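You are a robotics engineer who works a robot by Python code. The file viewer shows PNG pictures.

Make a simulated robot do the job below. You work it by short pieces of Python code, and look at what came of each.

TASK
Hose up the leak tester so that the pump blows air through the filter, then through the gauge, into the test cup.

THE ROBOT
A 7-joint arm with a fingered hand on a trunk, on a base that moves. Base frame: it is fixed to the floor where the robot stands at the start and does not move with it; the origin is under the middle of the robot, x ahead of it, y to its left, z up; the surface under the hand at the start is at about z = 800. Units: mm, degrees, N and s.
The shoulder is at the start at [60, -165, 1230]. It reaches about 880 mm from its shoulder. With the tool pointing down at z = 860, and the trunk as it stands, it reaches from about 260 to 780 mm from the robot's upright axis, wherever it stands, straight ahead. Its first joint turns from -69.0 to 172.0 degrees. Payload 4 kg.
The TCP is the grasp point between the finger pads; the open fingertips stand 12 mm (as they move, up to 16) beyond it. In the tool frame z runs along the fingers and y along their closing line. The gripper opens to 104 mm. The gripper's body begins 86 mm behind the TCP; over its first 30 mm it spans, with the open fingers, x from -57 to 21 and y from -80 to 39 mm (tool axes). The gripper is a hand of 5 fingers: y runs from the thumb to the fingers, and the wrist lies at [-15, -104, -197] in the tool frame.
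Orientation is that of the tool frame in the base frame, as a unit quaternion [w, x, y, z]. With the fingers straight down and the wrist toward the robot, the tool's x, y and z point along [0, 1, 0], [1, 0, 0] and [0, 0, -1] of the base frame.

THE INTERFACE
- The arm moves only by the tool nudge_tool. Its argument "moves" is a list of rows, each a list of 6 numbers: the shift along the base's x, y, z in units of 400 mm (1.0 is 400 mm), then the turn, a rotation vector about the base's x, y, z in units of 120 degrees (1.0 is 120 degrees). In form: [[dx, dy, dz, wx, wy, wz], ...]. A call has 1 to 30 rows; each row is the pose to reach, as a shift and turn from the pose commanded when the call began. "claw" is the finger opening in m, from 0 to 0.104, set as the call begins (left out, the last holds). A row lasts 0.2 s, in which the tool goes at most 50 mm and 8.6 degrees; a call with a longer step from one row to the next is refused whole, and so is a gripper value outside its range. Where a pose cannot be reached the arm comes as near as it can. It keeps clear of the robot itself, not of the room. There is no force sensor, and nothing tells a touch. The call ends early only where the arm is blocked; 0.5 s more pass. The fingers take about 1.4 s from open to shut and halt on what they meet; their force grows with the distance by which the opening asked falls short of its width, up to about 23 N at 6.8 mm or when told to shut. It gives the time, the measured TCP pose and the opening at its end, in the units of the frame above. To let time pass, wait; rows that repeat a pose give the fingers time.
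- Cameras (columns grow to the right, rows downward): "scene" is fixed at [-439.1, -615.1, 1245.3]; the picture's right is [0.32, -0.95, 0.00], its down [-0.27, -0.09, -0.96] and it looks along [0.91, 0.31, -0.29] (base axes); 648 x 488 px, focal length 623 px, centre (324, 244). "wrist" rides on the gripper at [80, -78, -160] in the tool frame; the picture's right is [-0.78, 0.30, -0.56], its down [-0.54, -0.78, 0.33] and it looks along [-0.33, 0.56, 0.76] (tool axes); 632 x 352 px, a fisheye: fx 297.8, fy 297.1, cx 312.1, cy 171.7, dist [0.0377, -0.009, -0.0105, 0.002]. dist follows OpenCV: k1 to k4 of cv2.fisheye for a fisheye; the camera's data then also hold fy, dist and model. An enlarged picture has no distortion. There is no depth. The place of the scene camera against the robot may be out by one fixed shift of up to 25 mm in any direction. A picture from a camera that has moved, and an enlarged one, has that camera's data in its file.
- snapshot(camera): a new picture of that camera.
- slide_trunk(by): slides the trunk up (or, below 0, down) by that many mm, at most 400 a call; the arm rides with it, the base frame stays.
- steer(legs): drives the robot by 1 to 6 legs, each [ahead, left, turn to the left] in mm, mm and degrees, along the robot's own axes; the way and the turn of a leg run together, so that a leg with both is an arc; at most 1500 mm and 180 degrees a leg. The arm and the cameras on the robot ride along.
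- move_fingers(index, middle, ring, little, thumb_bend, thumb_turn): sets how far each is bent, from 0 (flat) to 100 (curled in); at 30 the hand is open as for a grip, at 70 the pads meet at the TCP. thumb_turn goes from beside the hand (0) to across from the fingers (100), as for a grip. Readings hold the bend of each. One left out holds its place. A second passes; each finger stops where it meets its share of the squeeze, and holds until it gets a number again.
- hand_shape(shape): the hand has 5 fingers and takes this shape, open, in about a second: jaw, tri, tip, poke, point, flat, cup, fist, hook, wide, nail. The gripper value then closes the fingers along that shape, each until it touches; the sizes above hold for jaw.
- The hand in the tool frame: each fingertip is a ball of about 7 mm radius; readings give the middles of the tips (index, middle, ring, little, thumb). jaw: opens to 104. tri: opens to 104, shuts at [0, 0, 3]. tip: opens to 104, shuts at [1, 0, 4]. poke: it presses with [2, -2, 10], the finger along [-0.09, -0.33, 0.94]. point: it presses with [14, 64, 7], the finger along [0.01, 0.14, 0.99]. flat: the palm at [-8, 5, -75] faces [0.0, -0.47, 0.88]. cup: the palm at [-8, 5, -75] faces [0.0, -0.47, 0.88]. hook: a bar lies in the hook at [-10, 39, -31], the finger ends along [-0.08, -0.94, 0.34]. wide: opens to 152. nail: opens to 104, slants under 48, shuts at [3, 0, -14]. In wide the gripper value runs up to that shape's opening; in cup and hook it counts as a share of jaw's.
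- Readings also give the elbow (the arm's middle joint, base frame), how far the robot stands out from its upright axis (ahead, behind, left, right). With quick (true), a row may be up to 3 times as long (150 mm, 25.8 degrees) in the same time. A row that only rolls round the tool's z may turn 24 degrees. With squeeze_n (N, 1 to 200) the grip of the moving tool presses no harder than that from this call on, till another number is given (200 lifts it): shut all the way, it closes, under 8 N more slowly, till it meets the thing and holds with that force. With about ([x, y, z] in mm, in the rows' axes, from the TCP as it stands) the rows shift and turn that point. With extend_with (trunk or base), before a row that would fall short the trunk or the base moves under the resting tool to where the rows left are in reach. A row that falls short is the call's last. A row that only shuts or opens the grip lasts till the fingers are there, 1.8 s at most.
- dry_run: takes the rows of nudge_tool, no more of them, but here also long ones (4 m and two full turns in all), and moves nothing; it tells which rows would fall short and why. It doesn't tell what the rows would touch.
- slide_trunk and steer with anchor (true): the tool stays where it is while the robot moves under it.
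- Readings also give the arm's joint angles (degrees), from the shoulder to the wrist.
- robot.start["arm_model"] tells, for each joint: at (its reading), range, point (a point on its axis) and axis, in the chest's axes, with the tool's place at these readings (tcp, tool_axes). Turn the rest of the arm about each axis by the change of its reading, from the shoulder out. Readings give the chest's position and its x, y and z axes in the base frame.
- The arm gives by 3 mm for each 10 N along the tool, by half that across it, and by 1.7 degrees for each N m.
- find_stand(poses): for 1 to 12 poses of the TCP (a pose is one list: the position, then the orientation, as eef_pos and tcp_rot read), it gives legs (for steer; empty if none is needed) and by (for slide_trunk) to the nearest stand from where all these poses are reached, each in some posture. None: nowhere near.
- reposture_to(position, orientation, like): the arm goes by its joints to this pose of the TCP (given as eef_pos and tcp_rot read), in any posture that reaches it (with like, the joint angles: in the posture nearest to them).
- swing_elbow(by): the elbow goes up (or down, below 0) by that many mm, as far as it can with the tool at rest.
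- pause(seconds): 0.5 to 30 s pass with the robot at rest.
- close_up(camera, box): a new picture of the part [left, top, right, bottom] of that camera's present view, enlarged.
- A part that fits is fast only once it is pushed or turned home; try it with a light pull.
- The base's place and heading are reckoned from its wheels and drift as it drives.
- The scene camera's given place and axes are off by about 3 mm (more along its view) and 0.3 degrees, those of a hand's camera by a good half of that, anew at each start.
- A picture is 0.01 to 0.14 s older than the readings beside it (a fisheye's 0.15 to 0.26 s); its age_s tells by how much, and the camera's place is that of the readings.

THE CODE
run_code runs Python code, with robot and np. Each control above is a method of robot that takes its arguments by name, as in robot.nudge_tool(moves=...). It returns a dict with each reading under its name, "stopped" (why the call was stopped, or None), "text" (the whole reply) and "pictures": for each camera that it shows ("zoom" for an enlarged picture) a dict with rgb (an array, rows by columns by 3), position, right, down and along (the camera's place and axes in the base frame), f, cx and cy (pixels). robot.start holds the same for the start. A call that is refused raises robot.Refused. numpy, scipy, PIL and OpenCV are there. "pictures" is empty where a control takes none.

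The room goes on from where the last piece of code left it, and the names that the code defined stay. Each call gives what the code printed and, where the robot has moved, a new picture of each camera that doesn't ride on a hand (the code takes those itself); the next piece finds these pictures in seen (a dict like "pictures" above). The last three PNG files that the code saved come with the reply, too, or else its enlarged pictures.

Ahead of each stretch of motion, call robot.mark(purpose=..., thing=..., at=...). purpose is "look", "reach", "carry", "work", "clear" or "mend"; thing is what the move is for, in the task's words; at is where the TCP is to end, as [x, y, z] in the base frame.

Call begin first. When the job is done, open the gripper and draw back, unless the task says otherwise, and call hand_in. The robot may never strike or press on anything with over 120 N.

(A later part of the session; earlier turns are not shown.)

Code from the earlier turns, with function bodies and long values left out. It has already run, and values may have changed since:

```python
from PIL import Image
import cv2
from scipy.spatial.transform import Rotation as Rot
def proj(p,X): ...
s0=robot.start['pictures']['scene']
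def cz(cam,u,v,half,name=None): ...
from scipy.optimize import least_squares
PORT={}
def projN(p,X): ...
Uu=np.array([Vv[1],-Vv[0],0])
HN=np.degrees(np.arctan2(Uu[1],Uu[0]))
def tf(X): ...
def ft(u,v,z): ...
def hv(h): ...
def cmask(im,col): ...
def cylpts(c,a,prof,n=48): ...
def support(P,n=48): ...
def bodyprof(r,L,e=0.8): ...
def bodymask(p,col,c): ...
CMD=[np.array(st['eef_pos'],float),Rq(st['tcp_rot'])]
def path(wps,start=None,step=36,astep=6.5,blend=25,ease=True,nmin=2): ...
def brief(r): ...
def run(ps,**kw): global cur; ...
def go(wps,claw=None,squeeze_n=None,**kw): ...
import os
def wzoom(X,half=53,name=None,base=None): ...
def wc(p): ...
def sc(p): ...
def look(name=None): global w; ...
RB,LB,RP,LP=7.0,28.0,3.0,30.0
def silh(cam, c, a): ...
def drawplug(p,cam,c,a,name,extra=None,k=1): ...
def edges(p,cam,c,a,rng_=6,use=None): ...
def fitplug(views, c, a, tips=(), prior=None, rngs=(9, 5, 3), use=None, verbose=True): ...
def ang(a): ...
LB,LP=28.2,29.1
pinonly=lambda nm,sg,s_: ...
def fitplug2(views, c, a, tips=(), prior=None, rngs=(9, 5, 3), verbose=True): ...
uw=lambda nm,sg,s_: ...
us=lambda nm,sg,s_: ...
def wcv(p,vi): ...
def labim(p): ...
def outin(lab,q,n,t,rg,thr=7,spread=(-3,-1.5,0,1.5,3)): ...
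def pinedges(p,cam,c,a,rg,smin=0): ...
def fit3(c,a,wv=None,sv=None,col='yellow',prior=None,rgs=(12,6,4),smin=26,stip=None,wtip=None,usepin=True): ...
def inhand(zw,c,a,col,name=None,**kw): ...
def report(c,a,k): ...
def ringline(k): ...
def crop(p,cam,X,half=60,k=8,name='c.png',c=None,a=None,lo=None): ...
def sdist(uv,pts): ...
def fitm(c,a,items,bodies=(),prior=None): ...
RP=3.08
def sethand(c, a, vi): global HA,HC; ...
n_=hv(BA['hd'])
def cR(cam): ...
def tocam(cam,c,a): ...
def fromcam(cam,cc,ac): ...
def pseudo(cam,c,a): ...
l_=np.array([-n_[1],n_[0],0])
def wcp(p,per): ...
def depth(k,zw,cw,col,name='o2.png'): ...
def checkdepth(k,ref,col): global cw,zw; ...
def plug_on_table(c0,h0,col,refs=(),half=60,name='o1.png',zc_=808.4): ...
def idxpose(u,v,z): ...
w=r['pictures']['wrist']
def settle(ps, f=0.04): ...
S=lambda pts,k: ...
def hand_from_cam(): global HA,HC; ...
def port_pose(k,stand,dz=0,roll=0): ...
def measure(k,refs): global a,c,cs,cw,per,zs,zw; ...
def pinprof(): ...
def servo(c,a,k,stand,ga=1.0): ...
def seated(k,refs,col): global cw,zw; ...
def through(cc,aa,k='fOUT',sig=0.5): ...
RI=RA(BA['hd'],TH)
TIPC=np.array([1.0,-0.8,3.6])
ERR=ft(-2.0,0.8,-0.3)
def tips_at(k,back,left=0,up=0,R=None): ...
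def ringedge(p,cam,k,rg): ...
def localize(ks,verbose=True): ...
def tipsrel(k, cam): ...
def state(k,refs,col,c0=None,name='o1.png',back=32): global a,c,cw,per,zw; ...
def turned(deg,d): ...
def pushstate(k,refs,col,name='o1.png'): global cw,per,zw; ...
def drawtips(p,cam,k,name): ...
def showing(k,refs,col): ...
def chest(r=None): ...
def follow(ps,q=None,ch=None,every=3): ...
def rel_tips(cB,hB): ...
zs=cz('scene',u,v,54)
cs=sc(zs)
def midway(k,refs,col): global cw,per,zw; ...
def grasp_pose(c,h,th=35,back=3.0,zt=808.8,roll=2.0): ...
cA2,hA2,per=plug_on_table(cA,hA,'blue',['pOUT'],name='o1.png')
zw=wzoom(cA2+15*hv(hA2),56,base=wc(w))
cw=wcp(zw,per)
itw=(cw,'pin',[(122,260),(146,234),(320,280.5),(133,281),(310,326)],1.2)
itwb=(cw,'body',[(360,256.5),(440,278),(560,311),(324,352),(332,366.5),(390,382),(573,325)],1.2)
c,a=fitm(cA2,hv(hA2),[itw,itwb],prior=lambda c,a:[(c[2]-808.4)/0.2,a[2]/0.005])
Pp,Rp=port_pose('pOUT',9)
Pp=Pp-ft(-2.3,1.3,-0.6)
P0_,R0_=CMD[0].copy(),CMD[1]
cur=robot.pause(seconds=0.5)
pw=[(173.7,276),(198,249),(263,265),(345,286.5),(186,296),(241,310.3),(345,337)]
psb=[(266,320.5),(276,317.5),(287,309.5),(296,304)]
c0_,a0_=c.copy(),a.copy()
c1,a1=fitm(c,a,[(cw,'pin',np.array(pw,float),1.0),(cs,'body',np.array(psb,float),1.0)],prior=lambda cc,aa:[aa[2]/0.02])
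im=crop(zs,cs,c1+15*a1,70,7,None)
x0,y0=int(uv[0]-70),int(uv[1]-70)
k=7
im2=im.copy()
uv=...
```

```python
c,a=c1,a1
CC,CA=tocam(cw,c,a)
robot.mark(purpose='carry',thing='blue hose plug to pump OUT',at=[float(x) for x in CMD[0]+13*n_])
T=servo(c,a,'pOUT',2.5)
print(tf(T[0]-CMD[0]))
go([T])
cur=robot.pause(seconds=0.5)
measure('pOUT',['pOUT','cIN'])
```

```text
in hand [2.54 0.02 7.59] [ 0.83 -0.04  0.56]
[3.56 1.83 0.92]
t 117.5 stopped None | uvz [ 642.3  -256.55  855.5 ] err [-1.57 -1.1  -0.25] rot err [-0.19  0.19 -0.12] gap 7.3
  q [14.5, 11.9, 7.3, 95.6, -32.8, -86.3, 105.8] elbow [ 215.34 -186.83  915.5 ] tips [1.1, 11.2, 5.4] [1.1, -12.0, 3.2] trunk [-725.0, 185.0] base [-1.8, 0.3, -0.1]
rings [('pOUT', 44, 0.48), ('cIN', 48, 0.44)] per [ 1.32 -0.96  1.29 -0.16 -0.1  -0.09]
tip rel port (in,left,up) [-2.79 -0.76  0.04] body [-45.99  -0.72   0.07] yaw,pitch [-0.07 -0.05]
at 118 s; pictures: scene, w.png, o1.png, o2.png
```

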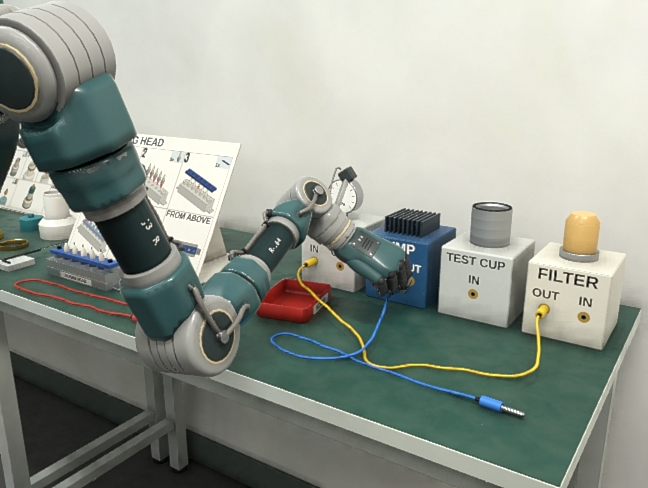

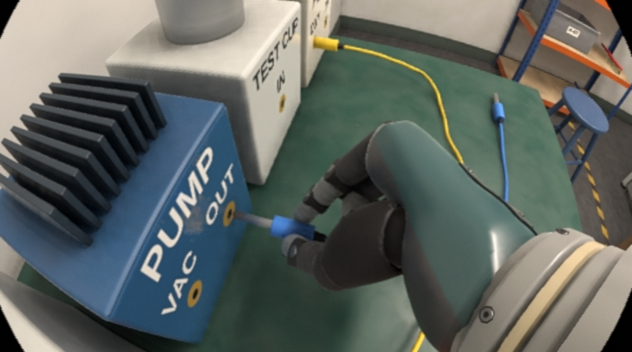

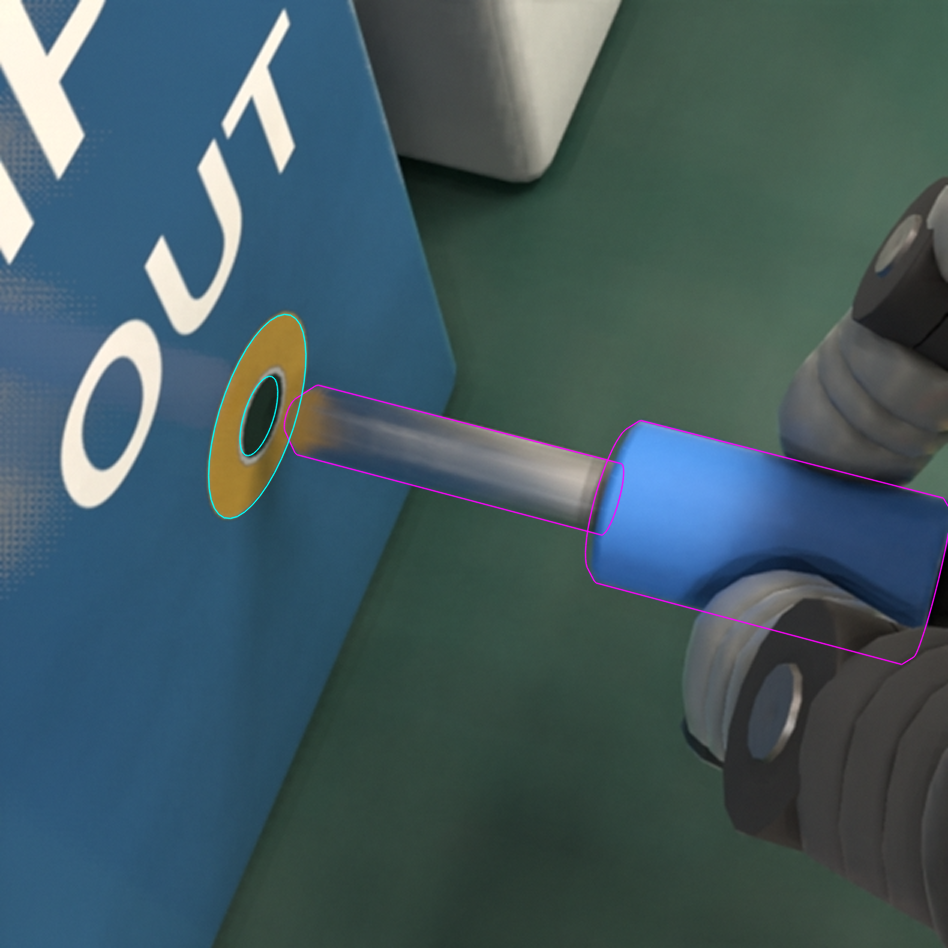

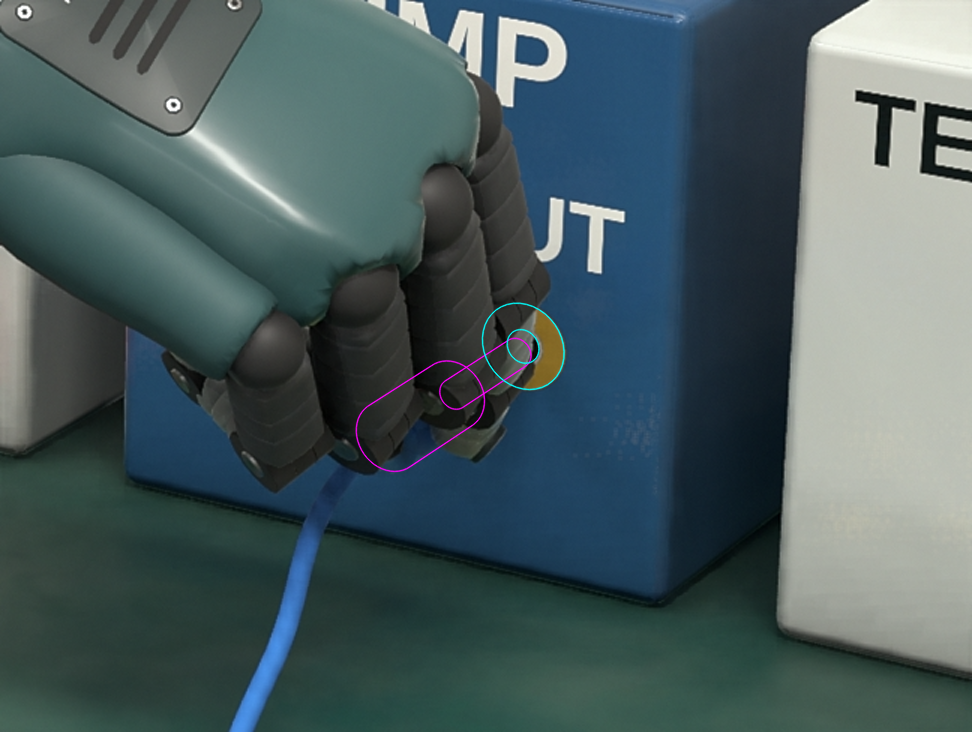

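```python
P0,R0=CMD[0].copy(),CMD[1]
robot.mark(purpose='carry',thing='blue hose plug into pump OUT',at=[float(x) for x in P0+10.3*n_+0.7*l_])
run([(P0+d*n_+0.7*l_+[0,0,0.1],R0) for d in(1.0,3.0,5.5,8.0,9.8,10.3)])
cur=robot.pause(seconds=0.5)
measure('pOUT',['cIN'])
tipsrel('pOUT',cw)
```

```text
t 119.5 stopped None | uvz [ 652.12 -253.78  855.2 ] err [-2.05  0.97 -0.65] rot err [-0.19  0.19 -0.12] gap 7.3
  q [16.1, 11.8, 7.1, 93.4, -33.0, -85.6, 106.0] elbow [ 227.53 -184.76  917.6 ] tips [1.1, 11.2, 5.4] [1.1, -12.0, 3.2] trunk [-725.0, 185.0] base [-1.8, 0.3, -0.1]
rings [('cIN', 48, 0.46)] per [ 0.86  0.58  0.25  0.03 -0.01  0.01]
tip rel port (in,left,up) [ 7.36 -0.07 -0.88] body [-35.84  -0.1   -0.79] yaw,pitch [ 0.04 -0.12]
tips (in,left,up) [-38.5  -10.83   0.12] [-38.82  12.4    1.85]
at 120 s; pictures: scene, w.png, o1.png, o2.png
```

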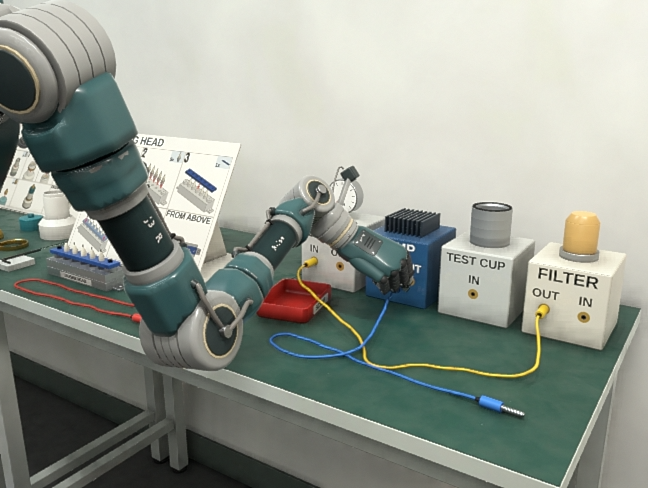

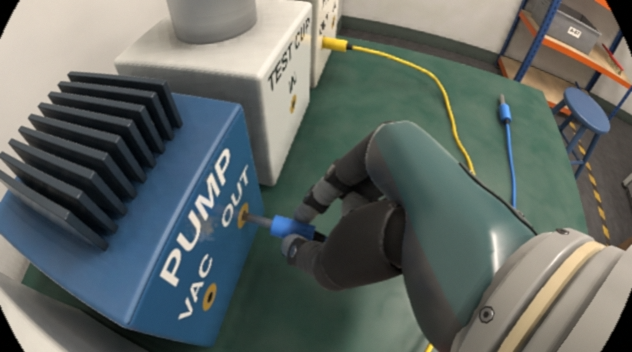

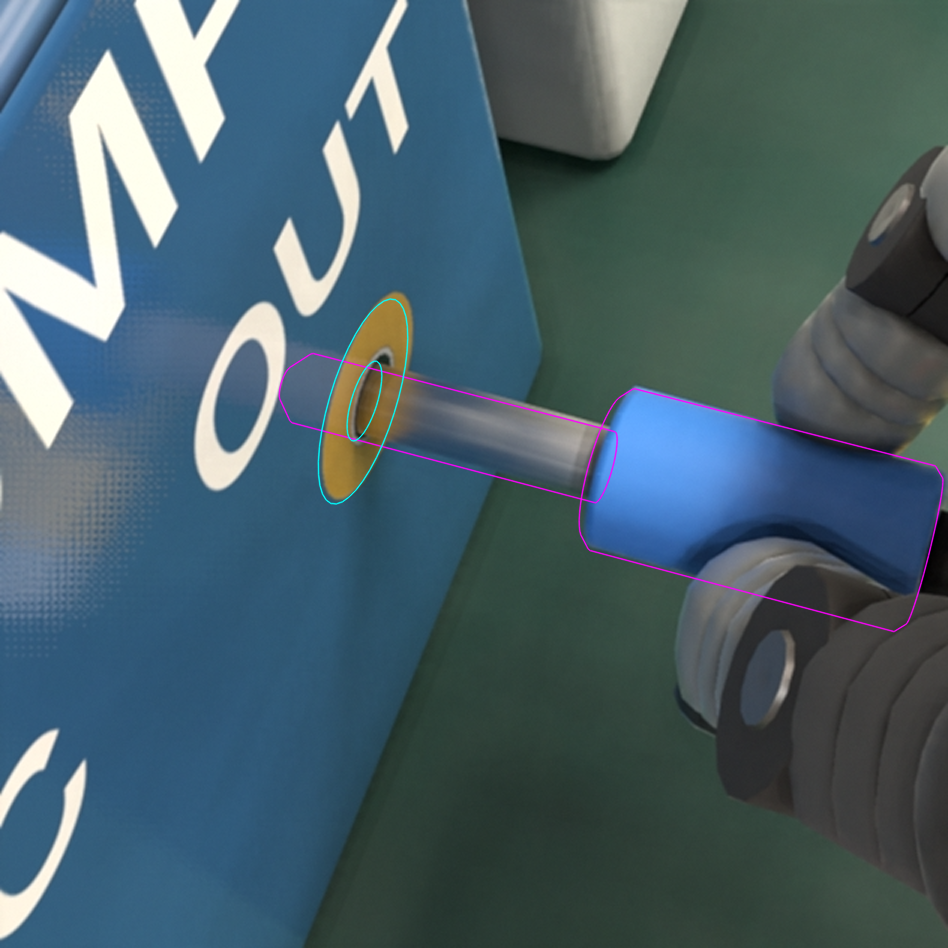

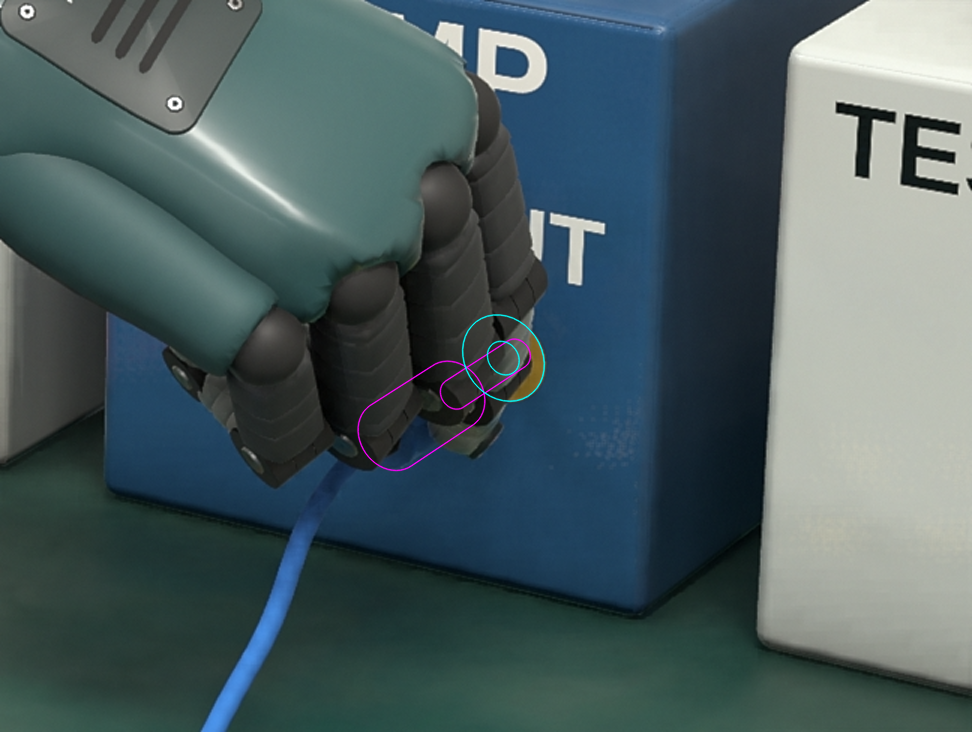

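```python
measure('pOUT',['pOUT','cIN']);tipsrel('pOUT',cw)
print(TIPC,ERR,tf(ERR),RI.as_rotvec(),np.degrees((CMD[1]*RI.inv()).as_rotvec()))
T=tips_at('pOUT',59,0,0);print(tf(T[0]),tf(CMD[0]))
import os
for f in('w.png','o2.png'): os.remove(f)
```

```text
rings [('pOUT', 43, 0.34), ('cIN', 48, 0.42)] per [ 1.04  1.35  0.56 -0.01 -0.06 -0.07]
tip rel port (in,left,up) [ 7.38  0.53 -0.47] body [-35.82   0.57  -0.43] yaw,pitch [-0.05 -0.06]
tips (in,left,up) [-38.5  -10.16   0.49] [-38.78  13.08   2.21]
[ 1.  -0.8  3.6] [-1.72  1.3  -0.3 ] [-2.   0.8 -0.3] [ 2.9  -0.39  0.91] [ 0.15  0.59 -2.18]
[ 635.3  -257.14  854.21] [ 654.17 -254.75  855.85]
at 120 s; pictures: o1.png
```

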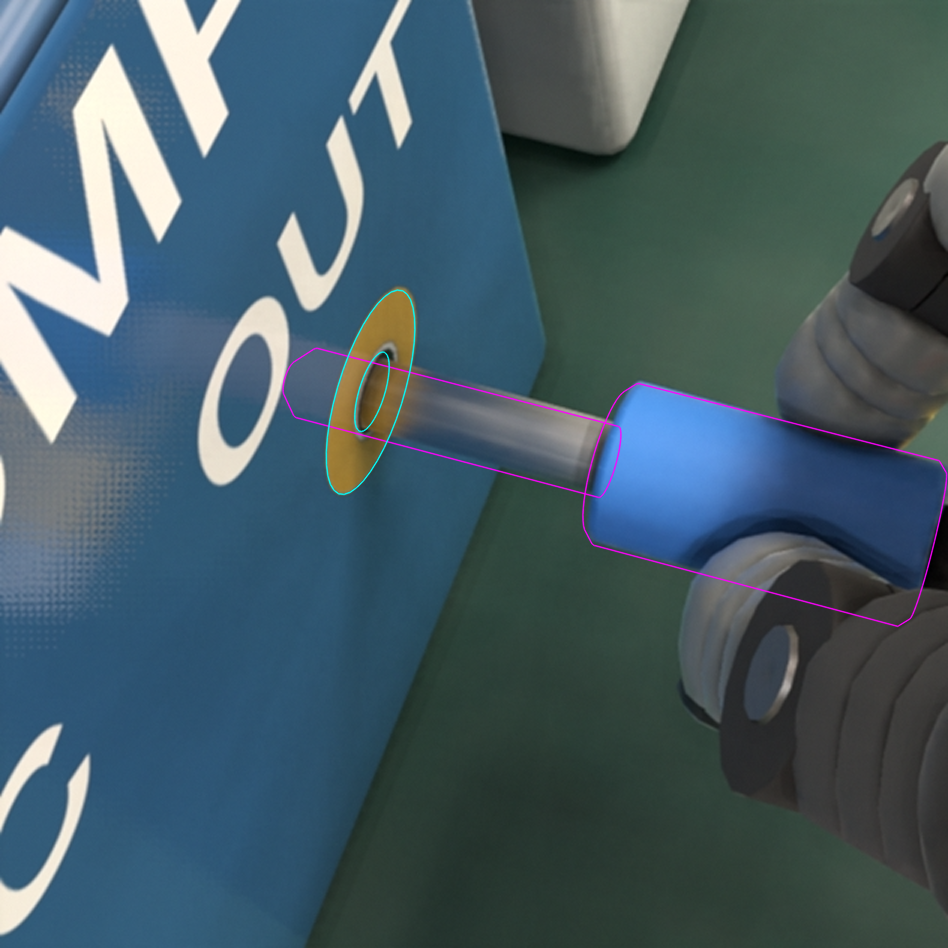

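```python
P0,R0=CMD[0].copy(),CMD[1]
T=tips_at('pOUT',58,0.5,-3.0)
robot.mark(purpose='reach',thing='rear of the blue hose plug at pump OUT',at=[float(x) for x in T[0]])
ps=[(P0+0.5*n_,R0),(P0+0.5*n_,R0)]+path([T],start=(P0+0.5*n_,R0),step=8)
run(ps,claw=0.027,squeeze_n=200)
cur=robot.pause(seconds=0.5)
look('w.png');per=localize(['pOUT','cIN'])
zw=wzoom(PORT['pOUT']-36*n_,60,base=wc(w));cw=wcp(zw,per);tipsrel('pOUT',cw)
c=PORT['pOUT']-35.8*n_+[0,0,-1.8];a=(PORT['pOUT']-c)/np.linalg.norm(PORT['pOUT']-c)
drawplug(zw,cw,c,a,'o1.png',k=1.5,extra=ringline('pOUT'))
u,v=proj(sc(s0),c);zs=cz('scene',u,v,54);cs=sc(zs);drawplug(zs,cs,c,a,'o2.png',k=1.5,extra=ringline('pOUT'))
```

```text
t 122.7 stopped None | uvz [ 634.57 -255.95  850.9 ] err [-1.73  0.69 -0.31] rot err [-0.16  0.38 -0.15] gap 26.4
  q [11.9, 12.0, 7.8, 97.7, -31.6, -84.3, 104.7] elbow [ 204.93 -190.07  910.7 ] tips [0.0, 21.0, 4.2] [-0.4, -20.8, 2.6] trunk [-725.0, 185.0] base [-1.8, 0.3, -0.1]
rings [('pOUT', 44, 0.63), ('cIN', 48, 0.44)] per [-0.04 -0.89 -0.02 -0.08 -0.01 -0.1 ]
tips (in,left,up) [-57.82 -21.77  -2.65] [-58.86  20.04  -1.88]
at 123 s; pictures: scene, w.png, o1.png, o2.png
```

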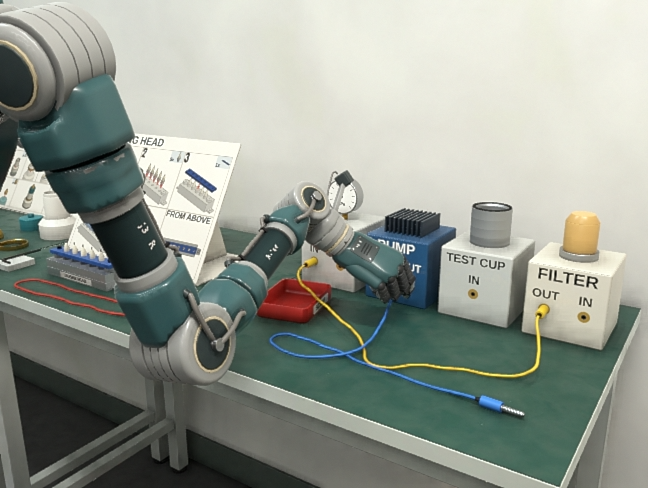

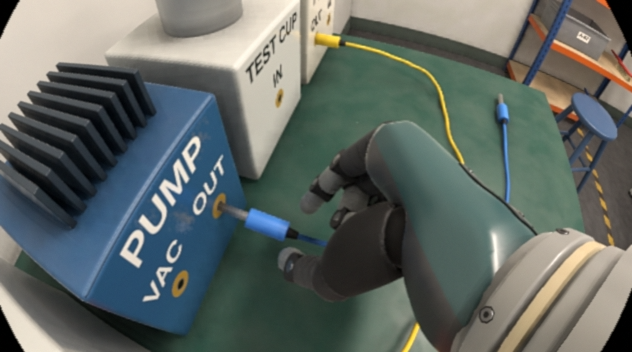

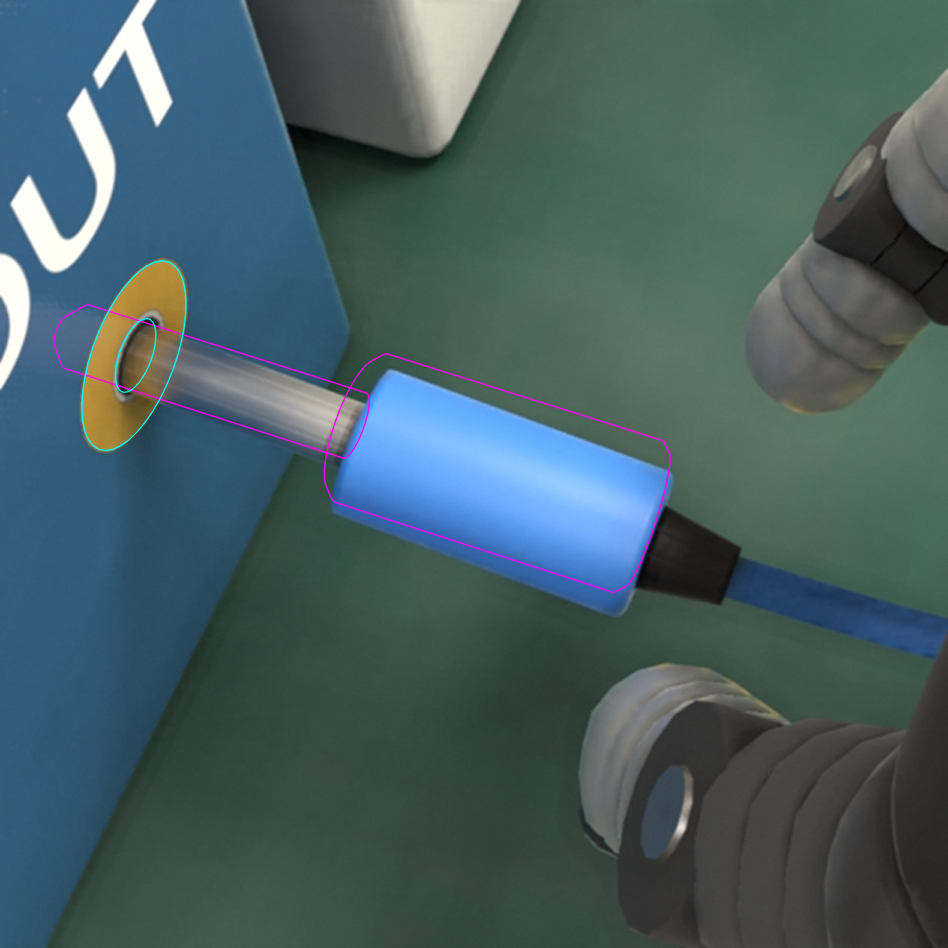

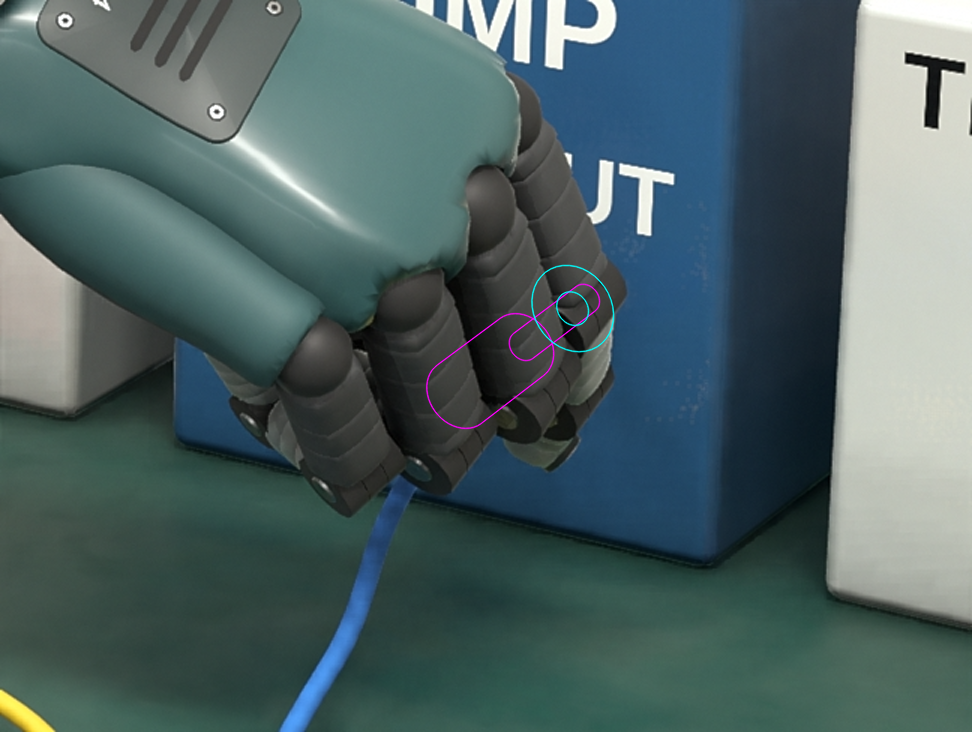

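```python
Pm=bodymask(zw,'blue',c)
im=zw['rgb'].copy();im[Pm[:,1].astype(int),Pm[:,0].astype(int)]//=2;Image.fromarray(im).save('o2.png')
k='pOUT'
def bmask2(p,cam,c,a,col='blue',grow=5):
    # colour mask limited to the neighbourhood of the expected body
    h=cv2.cvtColor(cv2.GaussianBlur(p['rgb'],(3,3),0),cv2.COLOR_RGB2HSV).astype(int)
    m=cmask(p['rgb'],col)
    if col=='blue': m=((h[...,0]>103)&(h[...,0]<118)&(h[...,1]>90)&(h[...,2]>110)).astype(np.uint8)
    roi=np.zeros(m.shape,np.uint8);cv2.fillConvexPoly(roi,cv2.convexHull(projN(cam,cylpts(c,a,bodyprof(RB+grow,LB+grow))).astype(np.int32)),1)
    m=cv2.morphologyEx(m&roi,cv2.MORPH_OPEN,np.ones((5,5),np.uint8))
    n,lab,stt,cen=cv2.connectedComponentsWithStats(m);i=1+np.argmax(stt[1:,4]);ys,xs=np.nonzero(lab==i);return np.stack([xs,ys],1).astype(float)
Pm=bmask2(zw,cw,c,a);im=zw['rgb'].copy();im[Pm[:,1].astype(int),Pm[:,0].astype(int)]//=2;Image.fromarray(im).save('o2.png')
def hangfit(Pm,cam,k,c0,fixleft=None):
    Sb=support(Pm)+0.3
    def un(x):
        cc=PORT[k]-x[0]*n_+x[1]*l_+[0,0,x[2]];aa=PORT[k]+4*n_-cc;return cc,aa/np.linalg.norm(aa)
    def f(x):
        cc,aa=un(x);r=support(projN(cam,cylpts(cc,aa,bodyprof(RB,LB))))-Sb
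        return np.r_[np.sign(r)*np.sqrt(2.25*np.log1p((r/1.5)**2))*0.7,[] if fixleft is None else [(x[1]-fixleft)*30]]
    s=least_squares(f,[(PORT[k]-c0)@n_,0,-2]);print(np.round(s.x,1),'cost',round(s.cost,1));return un(s.x)
for fl in(-1,0,1,2,None): c2,a2=hangfit(Pm,cw,'pOUT',c,fl)
report(c2,a2,'pOUT');drawplug(zw,cw,c2,a2,'o1.png',k=1.5,extra=ringline('pOUT'))
```

```text
[35.  -1.  -8.3] cost 17.9
[35.7  0.  -6. ] cost 5.9
[36.3  1.  -3.7] cost 13.6
[36.8  2.  -1.4] cost 27.9
[35.8  0.  -6. ] cost 5.9
tip rel port (in,left,up) [ 6.96 -0.    0.45] body [-35.76   0.03  -5.99] yaw,pitch [-0.04  8.57]
at 123 s; pictures: o2.png, o1.png
```

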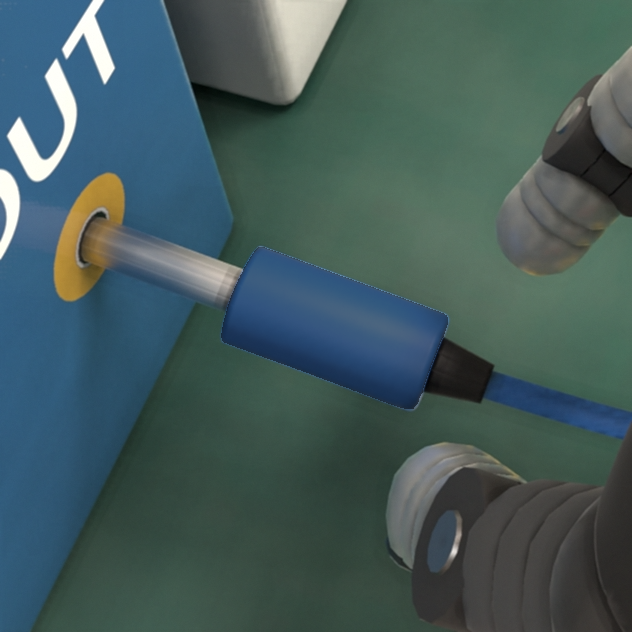

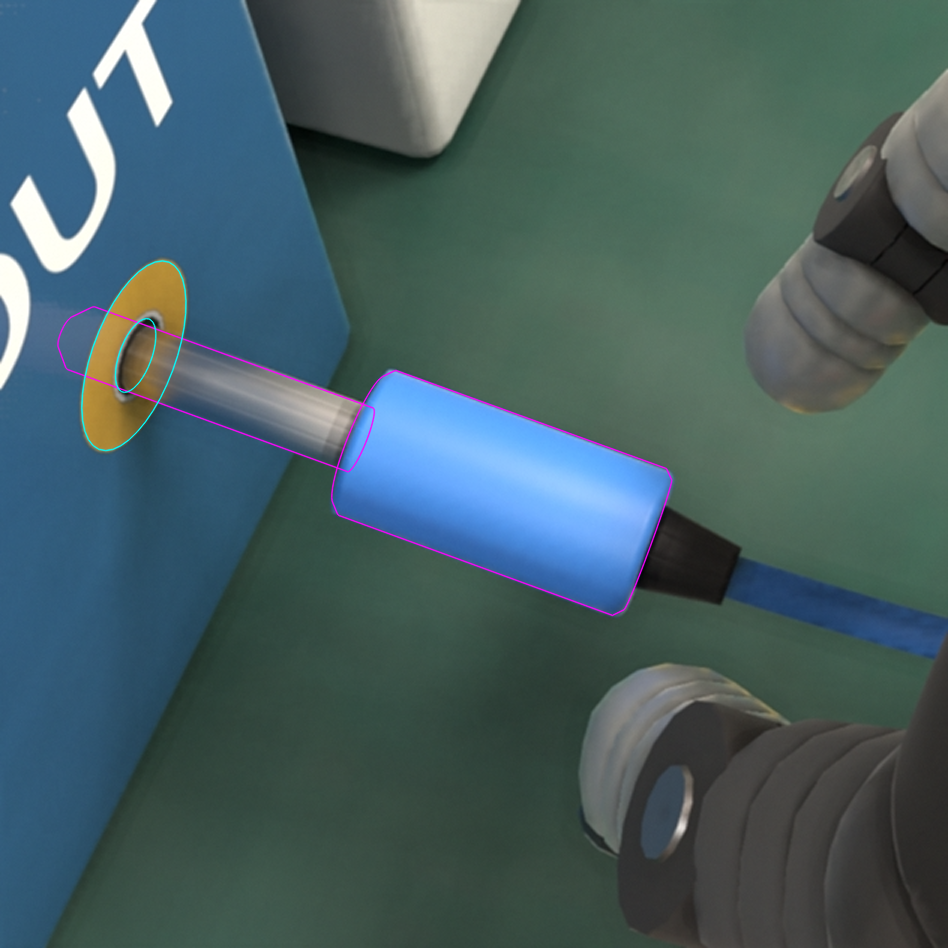

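```python
P0,R0=CMD[0].copy(),CMD[1]
T=(P0+1.3*n_+0.6*l_+[0,0,-7.3],R0)
robot.mark(purpose='reach',thing='rear of the blue hose plug at pump OUT',at=[float(x) for x in T[0]])
go([T],step=8)
run([T]*4,claw=0.0,squeeze_n=9)
cur=robot.pause(seconds=0.5)
def hang(k,refs,col,c0,a0,back=32):
    global zw,cw,per,c,a
    look();per=localize(refs);zw=wzoom(PORT[k]-back*n_,60,base=wc(w));cw=wcp(zw,per);tipsrel(k,cw)
    c,a=hangfit(bmask2(zw,cw,c0,a0,col),cw,k,c0);report(c,a,k);drawplug(zw,cw,c,a,'o1.png',k=1.5,extra=ringline(k))
hang('pOUT',['pOUT','cIN'],'blue',c2,a2)
```

```text
t 123.9 stopped None | uvz [ 634.01 -255.79  844.8 ] err [-3.59  0.25  0.89] rot err [-0.27  0.4  -0.18] gap 26.4
  q [11.6, 11.8, 7.8, 96.9, -31.9, -83.4, 105.4] elbow [ 203.99 -193.12  908.4 ] tips [0.0, 21.0, 4.2] [-0.4, -20.8, 2.6] trunk [-725.0, 185.0] base [-1.8, 0.3, -0.1]
t 126.2 stopped None | uvz [ 634.45 -255.88  845.3 ] err [-3.15  0.16  1.39] rot err [-0.2   0.39 -0.04] gap 0.2
  q [11.6, 11.8, 7.8, 96.9, -31.9, -83.5, 105.4] elbow [ 203.99 -193.12  908.4 ] tips [0.1, 7.3, 5.4] [0.9, -7.5, 4.3] trunk [-725.0, 185.0] base [-1.8, 0.3, -0.1]
rings [('pOUT', 44, 0.47), ('cIN', 48, 0.48)] per [ 1.06  0.16  1.   -0.12 -0.07 -0.03]
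tips (in,left,up) [-56.92  -7.36 -10.31] [-56.88   7.45  -9.05]
[35.9 -0.4 -6.3] cost 5.9
tip rel port (in,left,up) [6.74 0.03 0.43] body [-35.93  -0.38  -6.3 ] yaw,pitch [0.55 8.96]
at 127 s; pictures: scene, o1.png
```

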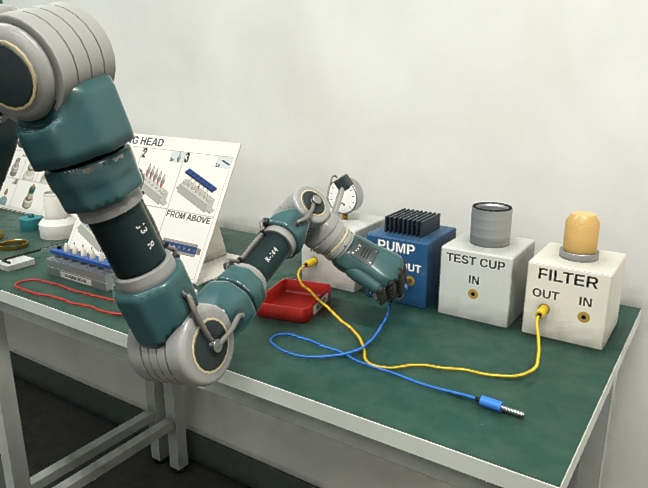

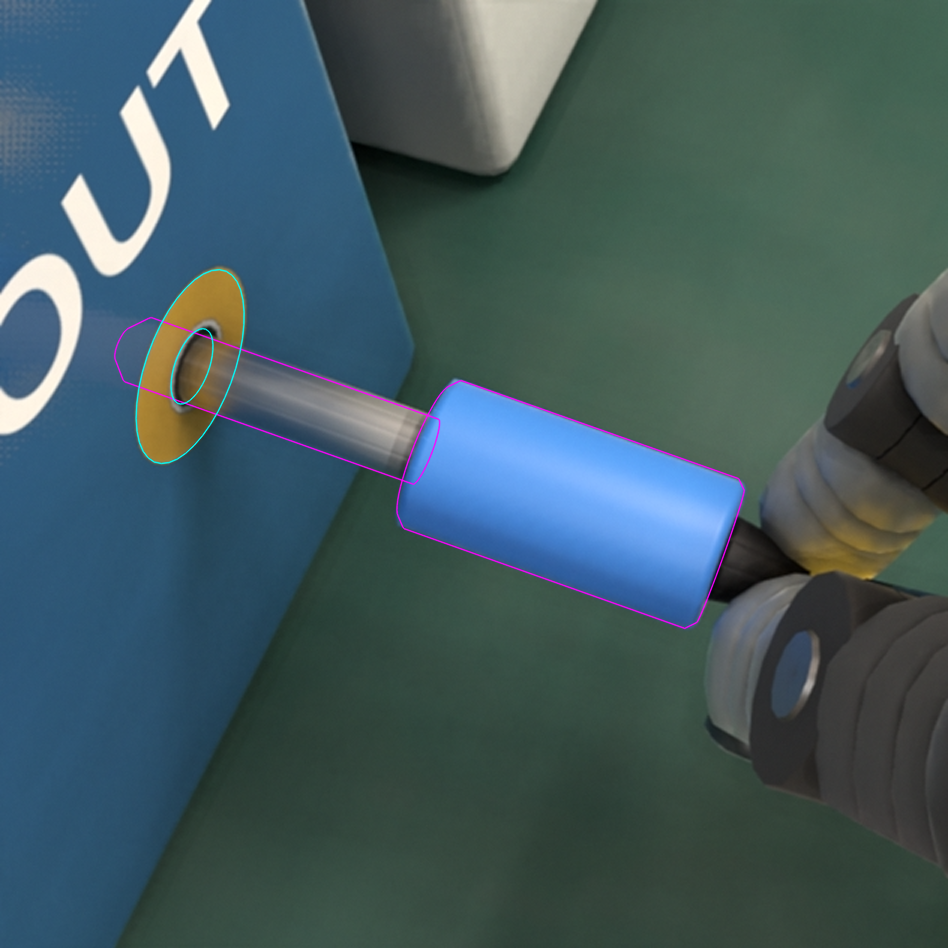

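```python
P0,R0=CMD[0].copy(),CMD[1]
T=(P0+1.5*n_+[0,0,11.2],R0)
robot.mark(purpose='work',thing='push the blue hose plug home in pump OUT',at=[float(x) for x in P0+28*n_+[0,0,11.5]])
go([T],step=5)
cur=robot.pause(seconds=0.5)
hang('pOUT',['pOUT','cIN'],'blue',PORT['pOUT']-34.5*n_,n_)
```

```text
t 127.9 stopped None | uvz [ 637.73 -256.13  854.3 ] err [-1.37 -0.09 -0.81] rot err [-0.15  0.49 -0.16] gap 0.2
  q [12.5, 12.6, 7.3, 97.6, -31.2, -85.1, 104.9] elbow [ 207.77 -195.2   909.7 ] tips [0.1, 7.3, 5.4] [0.9, -7.5, 4.3] trunk [-725.0, 185.0] base [-1.8, 0.3, -0.1]
rings [('pOUT', 44, 0.55), ('cIN', 48, 0.44)] per [ 0.51  0.29  0.13 -0.05 -0.03 -0.03]
tips (in,left,up) [-54.63  -7.14  -0.13] [-54.58   7.67   1.14]
[32.7 -0.7 -1. ] cost 10.0
tip rel port (in,left,up) [10.43  0.13  0.18] body [-32.75  -0.74  -1.02] yaw,pitch [1.15 1.58]
at 128 s; pictures: scene, o1.png
```

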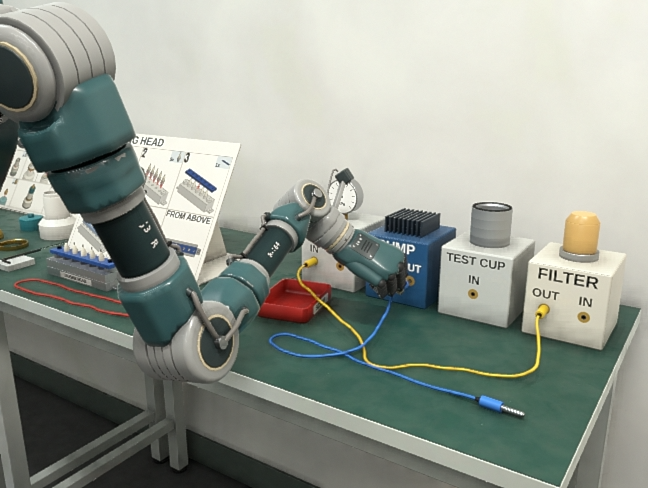

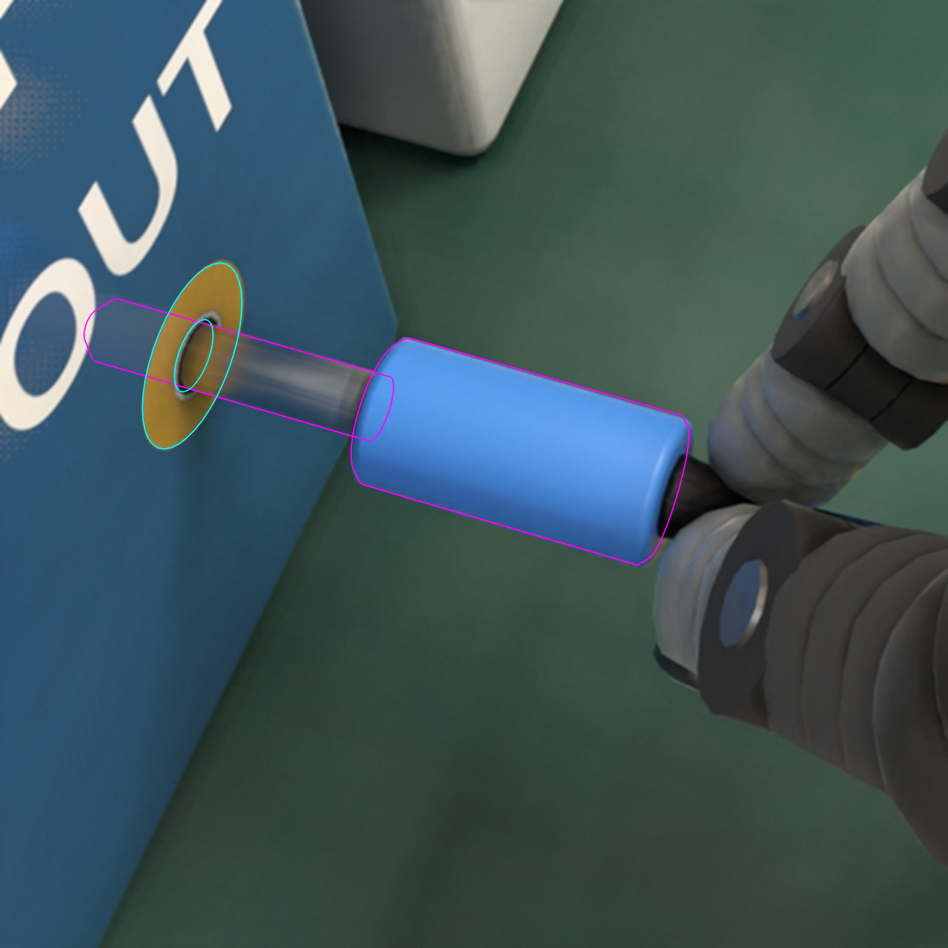

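```python
def pstate(k,refs,col,g0,name='o1.png'):
    global zw,cw,per
    from scipy.optimize import brentq
    look();per=localize(refs,False);zw=wzoom(PORT[k]-22*n_,53,base=wc(w));cw=wcp(zw,per);tipsrel(k,cw)
    Pm=bmask2(zw,cw,PORT[k]-(g0+LB/2)*n_,n_,col,grow=3);t=proj(cw,PORT[k])-proj(cw,PORT[k]-20*n_);t/=np.linalg.norm(t)
    g=brentq(lambda s_:(projN(cw,cylpts(PORT[k]-(s_+LB/2)*n_,n_,bodyprof(RB,LB)))@t).max()-(Pm@t).max()-0.3,-15,40)
    print('pin showing',round(g,2));drawplug(zw,cw,PORT[k]-(g+LB/2)*n_,n_,name,k=1.5,extra=ringline(k));return g
P0,R0=CMD[0].copy(),CMD[1]
go([(P0+10*n_+[0,0,1.0],R0)],step=4)
cur=robot.pause(seconds=0.5)
g=pstate('pOUT',['pOUT','cIN'],'blue',10)
```

```text
t 129.3 stopped None | uvz [ 643.46 -255.09  853.5 ] err [-5.64  0.96 -2.61] rot err [-0.26  0.51 -0.19] gap 0.2
  q [13.9, 12.6, 7.2, 95.8, -31.3, -84.8, 104.8] elbow [ 219.13 -192.01  912.6 ] tips [0.1, 7.3, 5.4] [0.9, -7.5, 4.3] trunk [-725.0, 185.0] base [-1.8, 0.3, -0.1]
tips (in,left,up) [-45.95  -7.15   0.22] [-45.88   7.65   1.48]
pin showing 11.39
at 130 s; pictures: scene, o1.png
```

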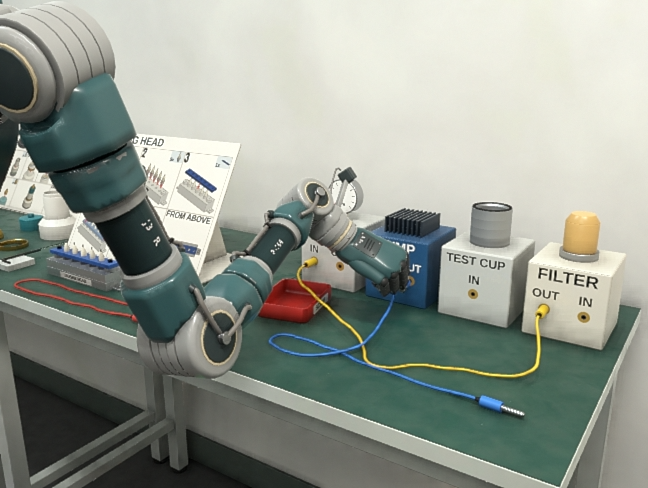

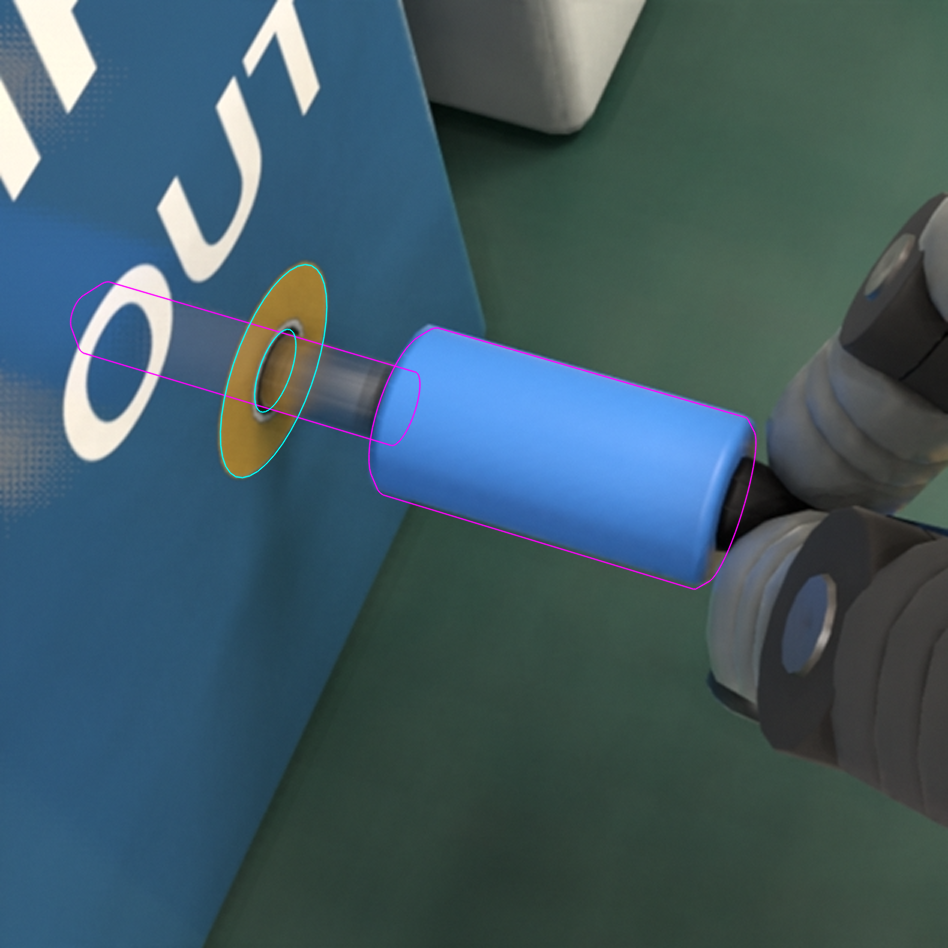

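```python
P0,R0=CMD[0].copy(),CMD[1]
go([(P0+13.5*n_,R0)],step=4)
cur=robot.pause(seconds=0.5)
g=pstate('pOUT',['pOUT','cIN'],'blue',1)
```

```text
t 134.5 stopped None | uvz [ 657.24 -255.08  857.3 ] err [-5.36  0.98  1.19] rot err [-0.08  0.48 -0.37] gap 0.2
  q [16.3, 12.7, 7.1, 92.9, -31.4, -84.2, 104.8] elbow [ 227.72 -188.13  916.6 ] tips [2.1, 7.2, 5.0] [-3.8, -7.8, 2.6] trunk [-725.0, 185.0] base [-1.8, 0.3, -0.1]
tips (in,left,up) [-32.88  -6.38   3.24] [-39.02   8.64   1.8 ]
pin showing 3.42
at 135 s; pictures: scene, o1.png
```

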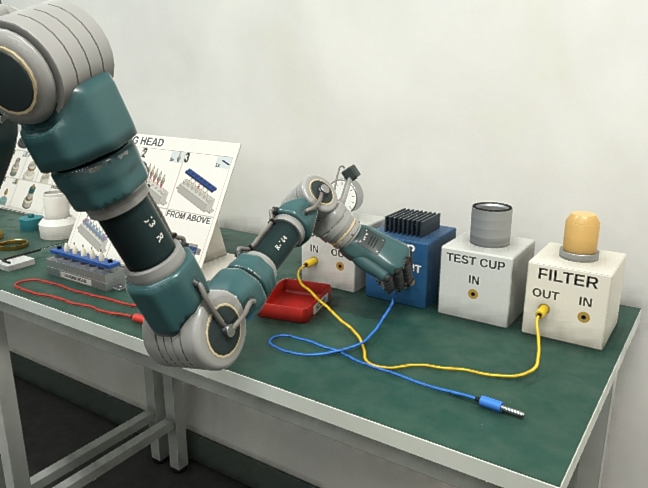

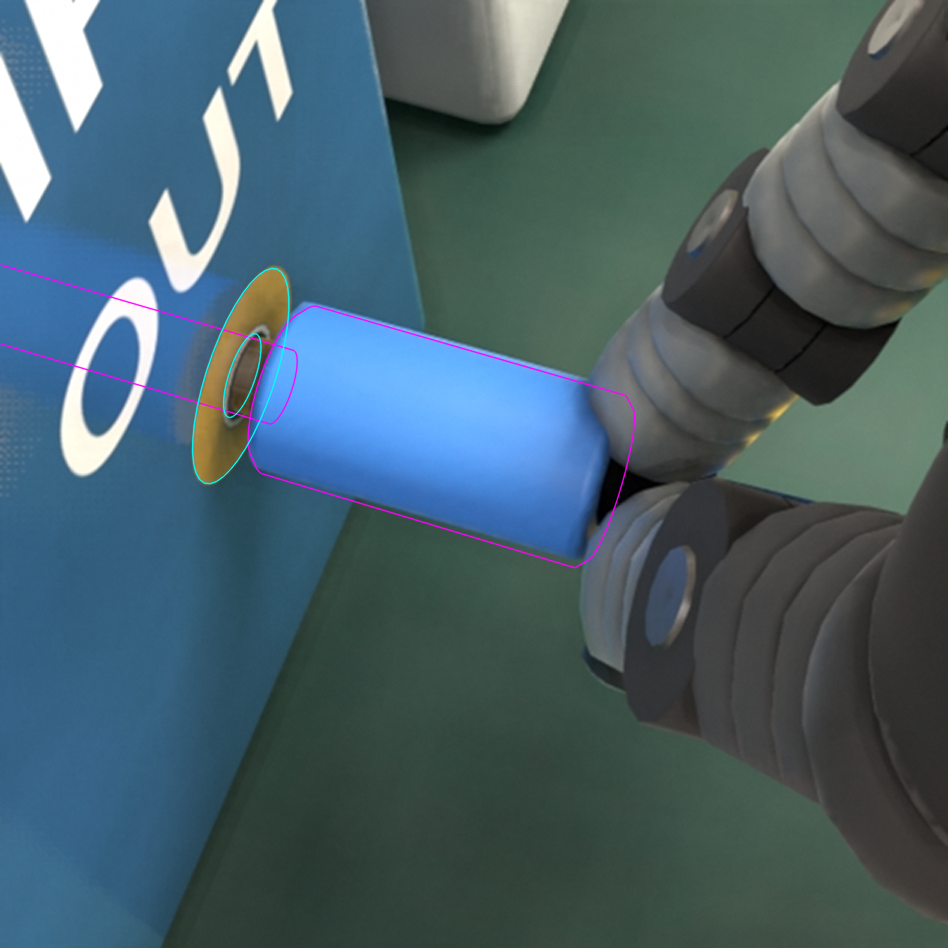

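```python
P0,R0=CMD[0].copy(),CMD[1]
run([(P0+d*n_+[0,0,z],R0) for d,z in((0.5,-1.2),(2.2,-2.0),(4.2,-2.2),(5.0,-2.2))])
cur=robot.pause(seconds=0.5)
g=pstate('pOUT',['pOUT','cIN'],'blue',1)
```

```text
t 135.8 stopped None | uvz [ 658.28 -255.11  856.4 ] err [-9.32  0.96  2.49] rot err [-0.08  0.48 -0.37] gap 0.2
  q [16.7, 12.7, 7.1, 91.8, -31.5, -83.7, 105.0] elbow [ 230.12 -188.2   918.7 ] tips [1.9, 5.3, 5.1] [-3.8, -7.8, 2.6] trunk [-725.0, 185.0] base [-2.0, 0.4, -0.1]
tips (in,left,up) [-32.02  -5.62   3.  ] [-37.48   7.9    0.93]
pin showing 2.67
at 136 s; pictures: scene, o1.png
```

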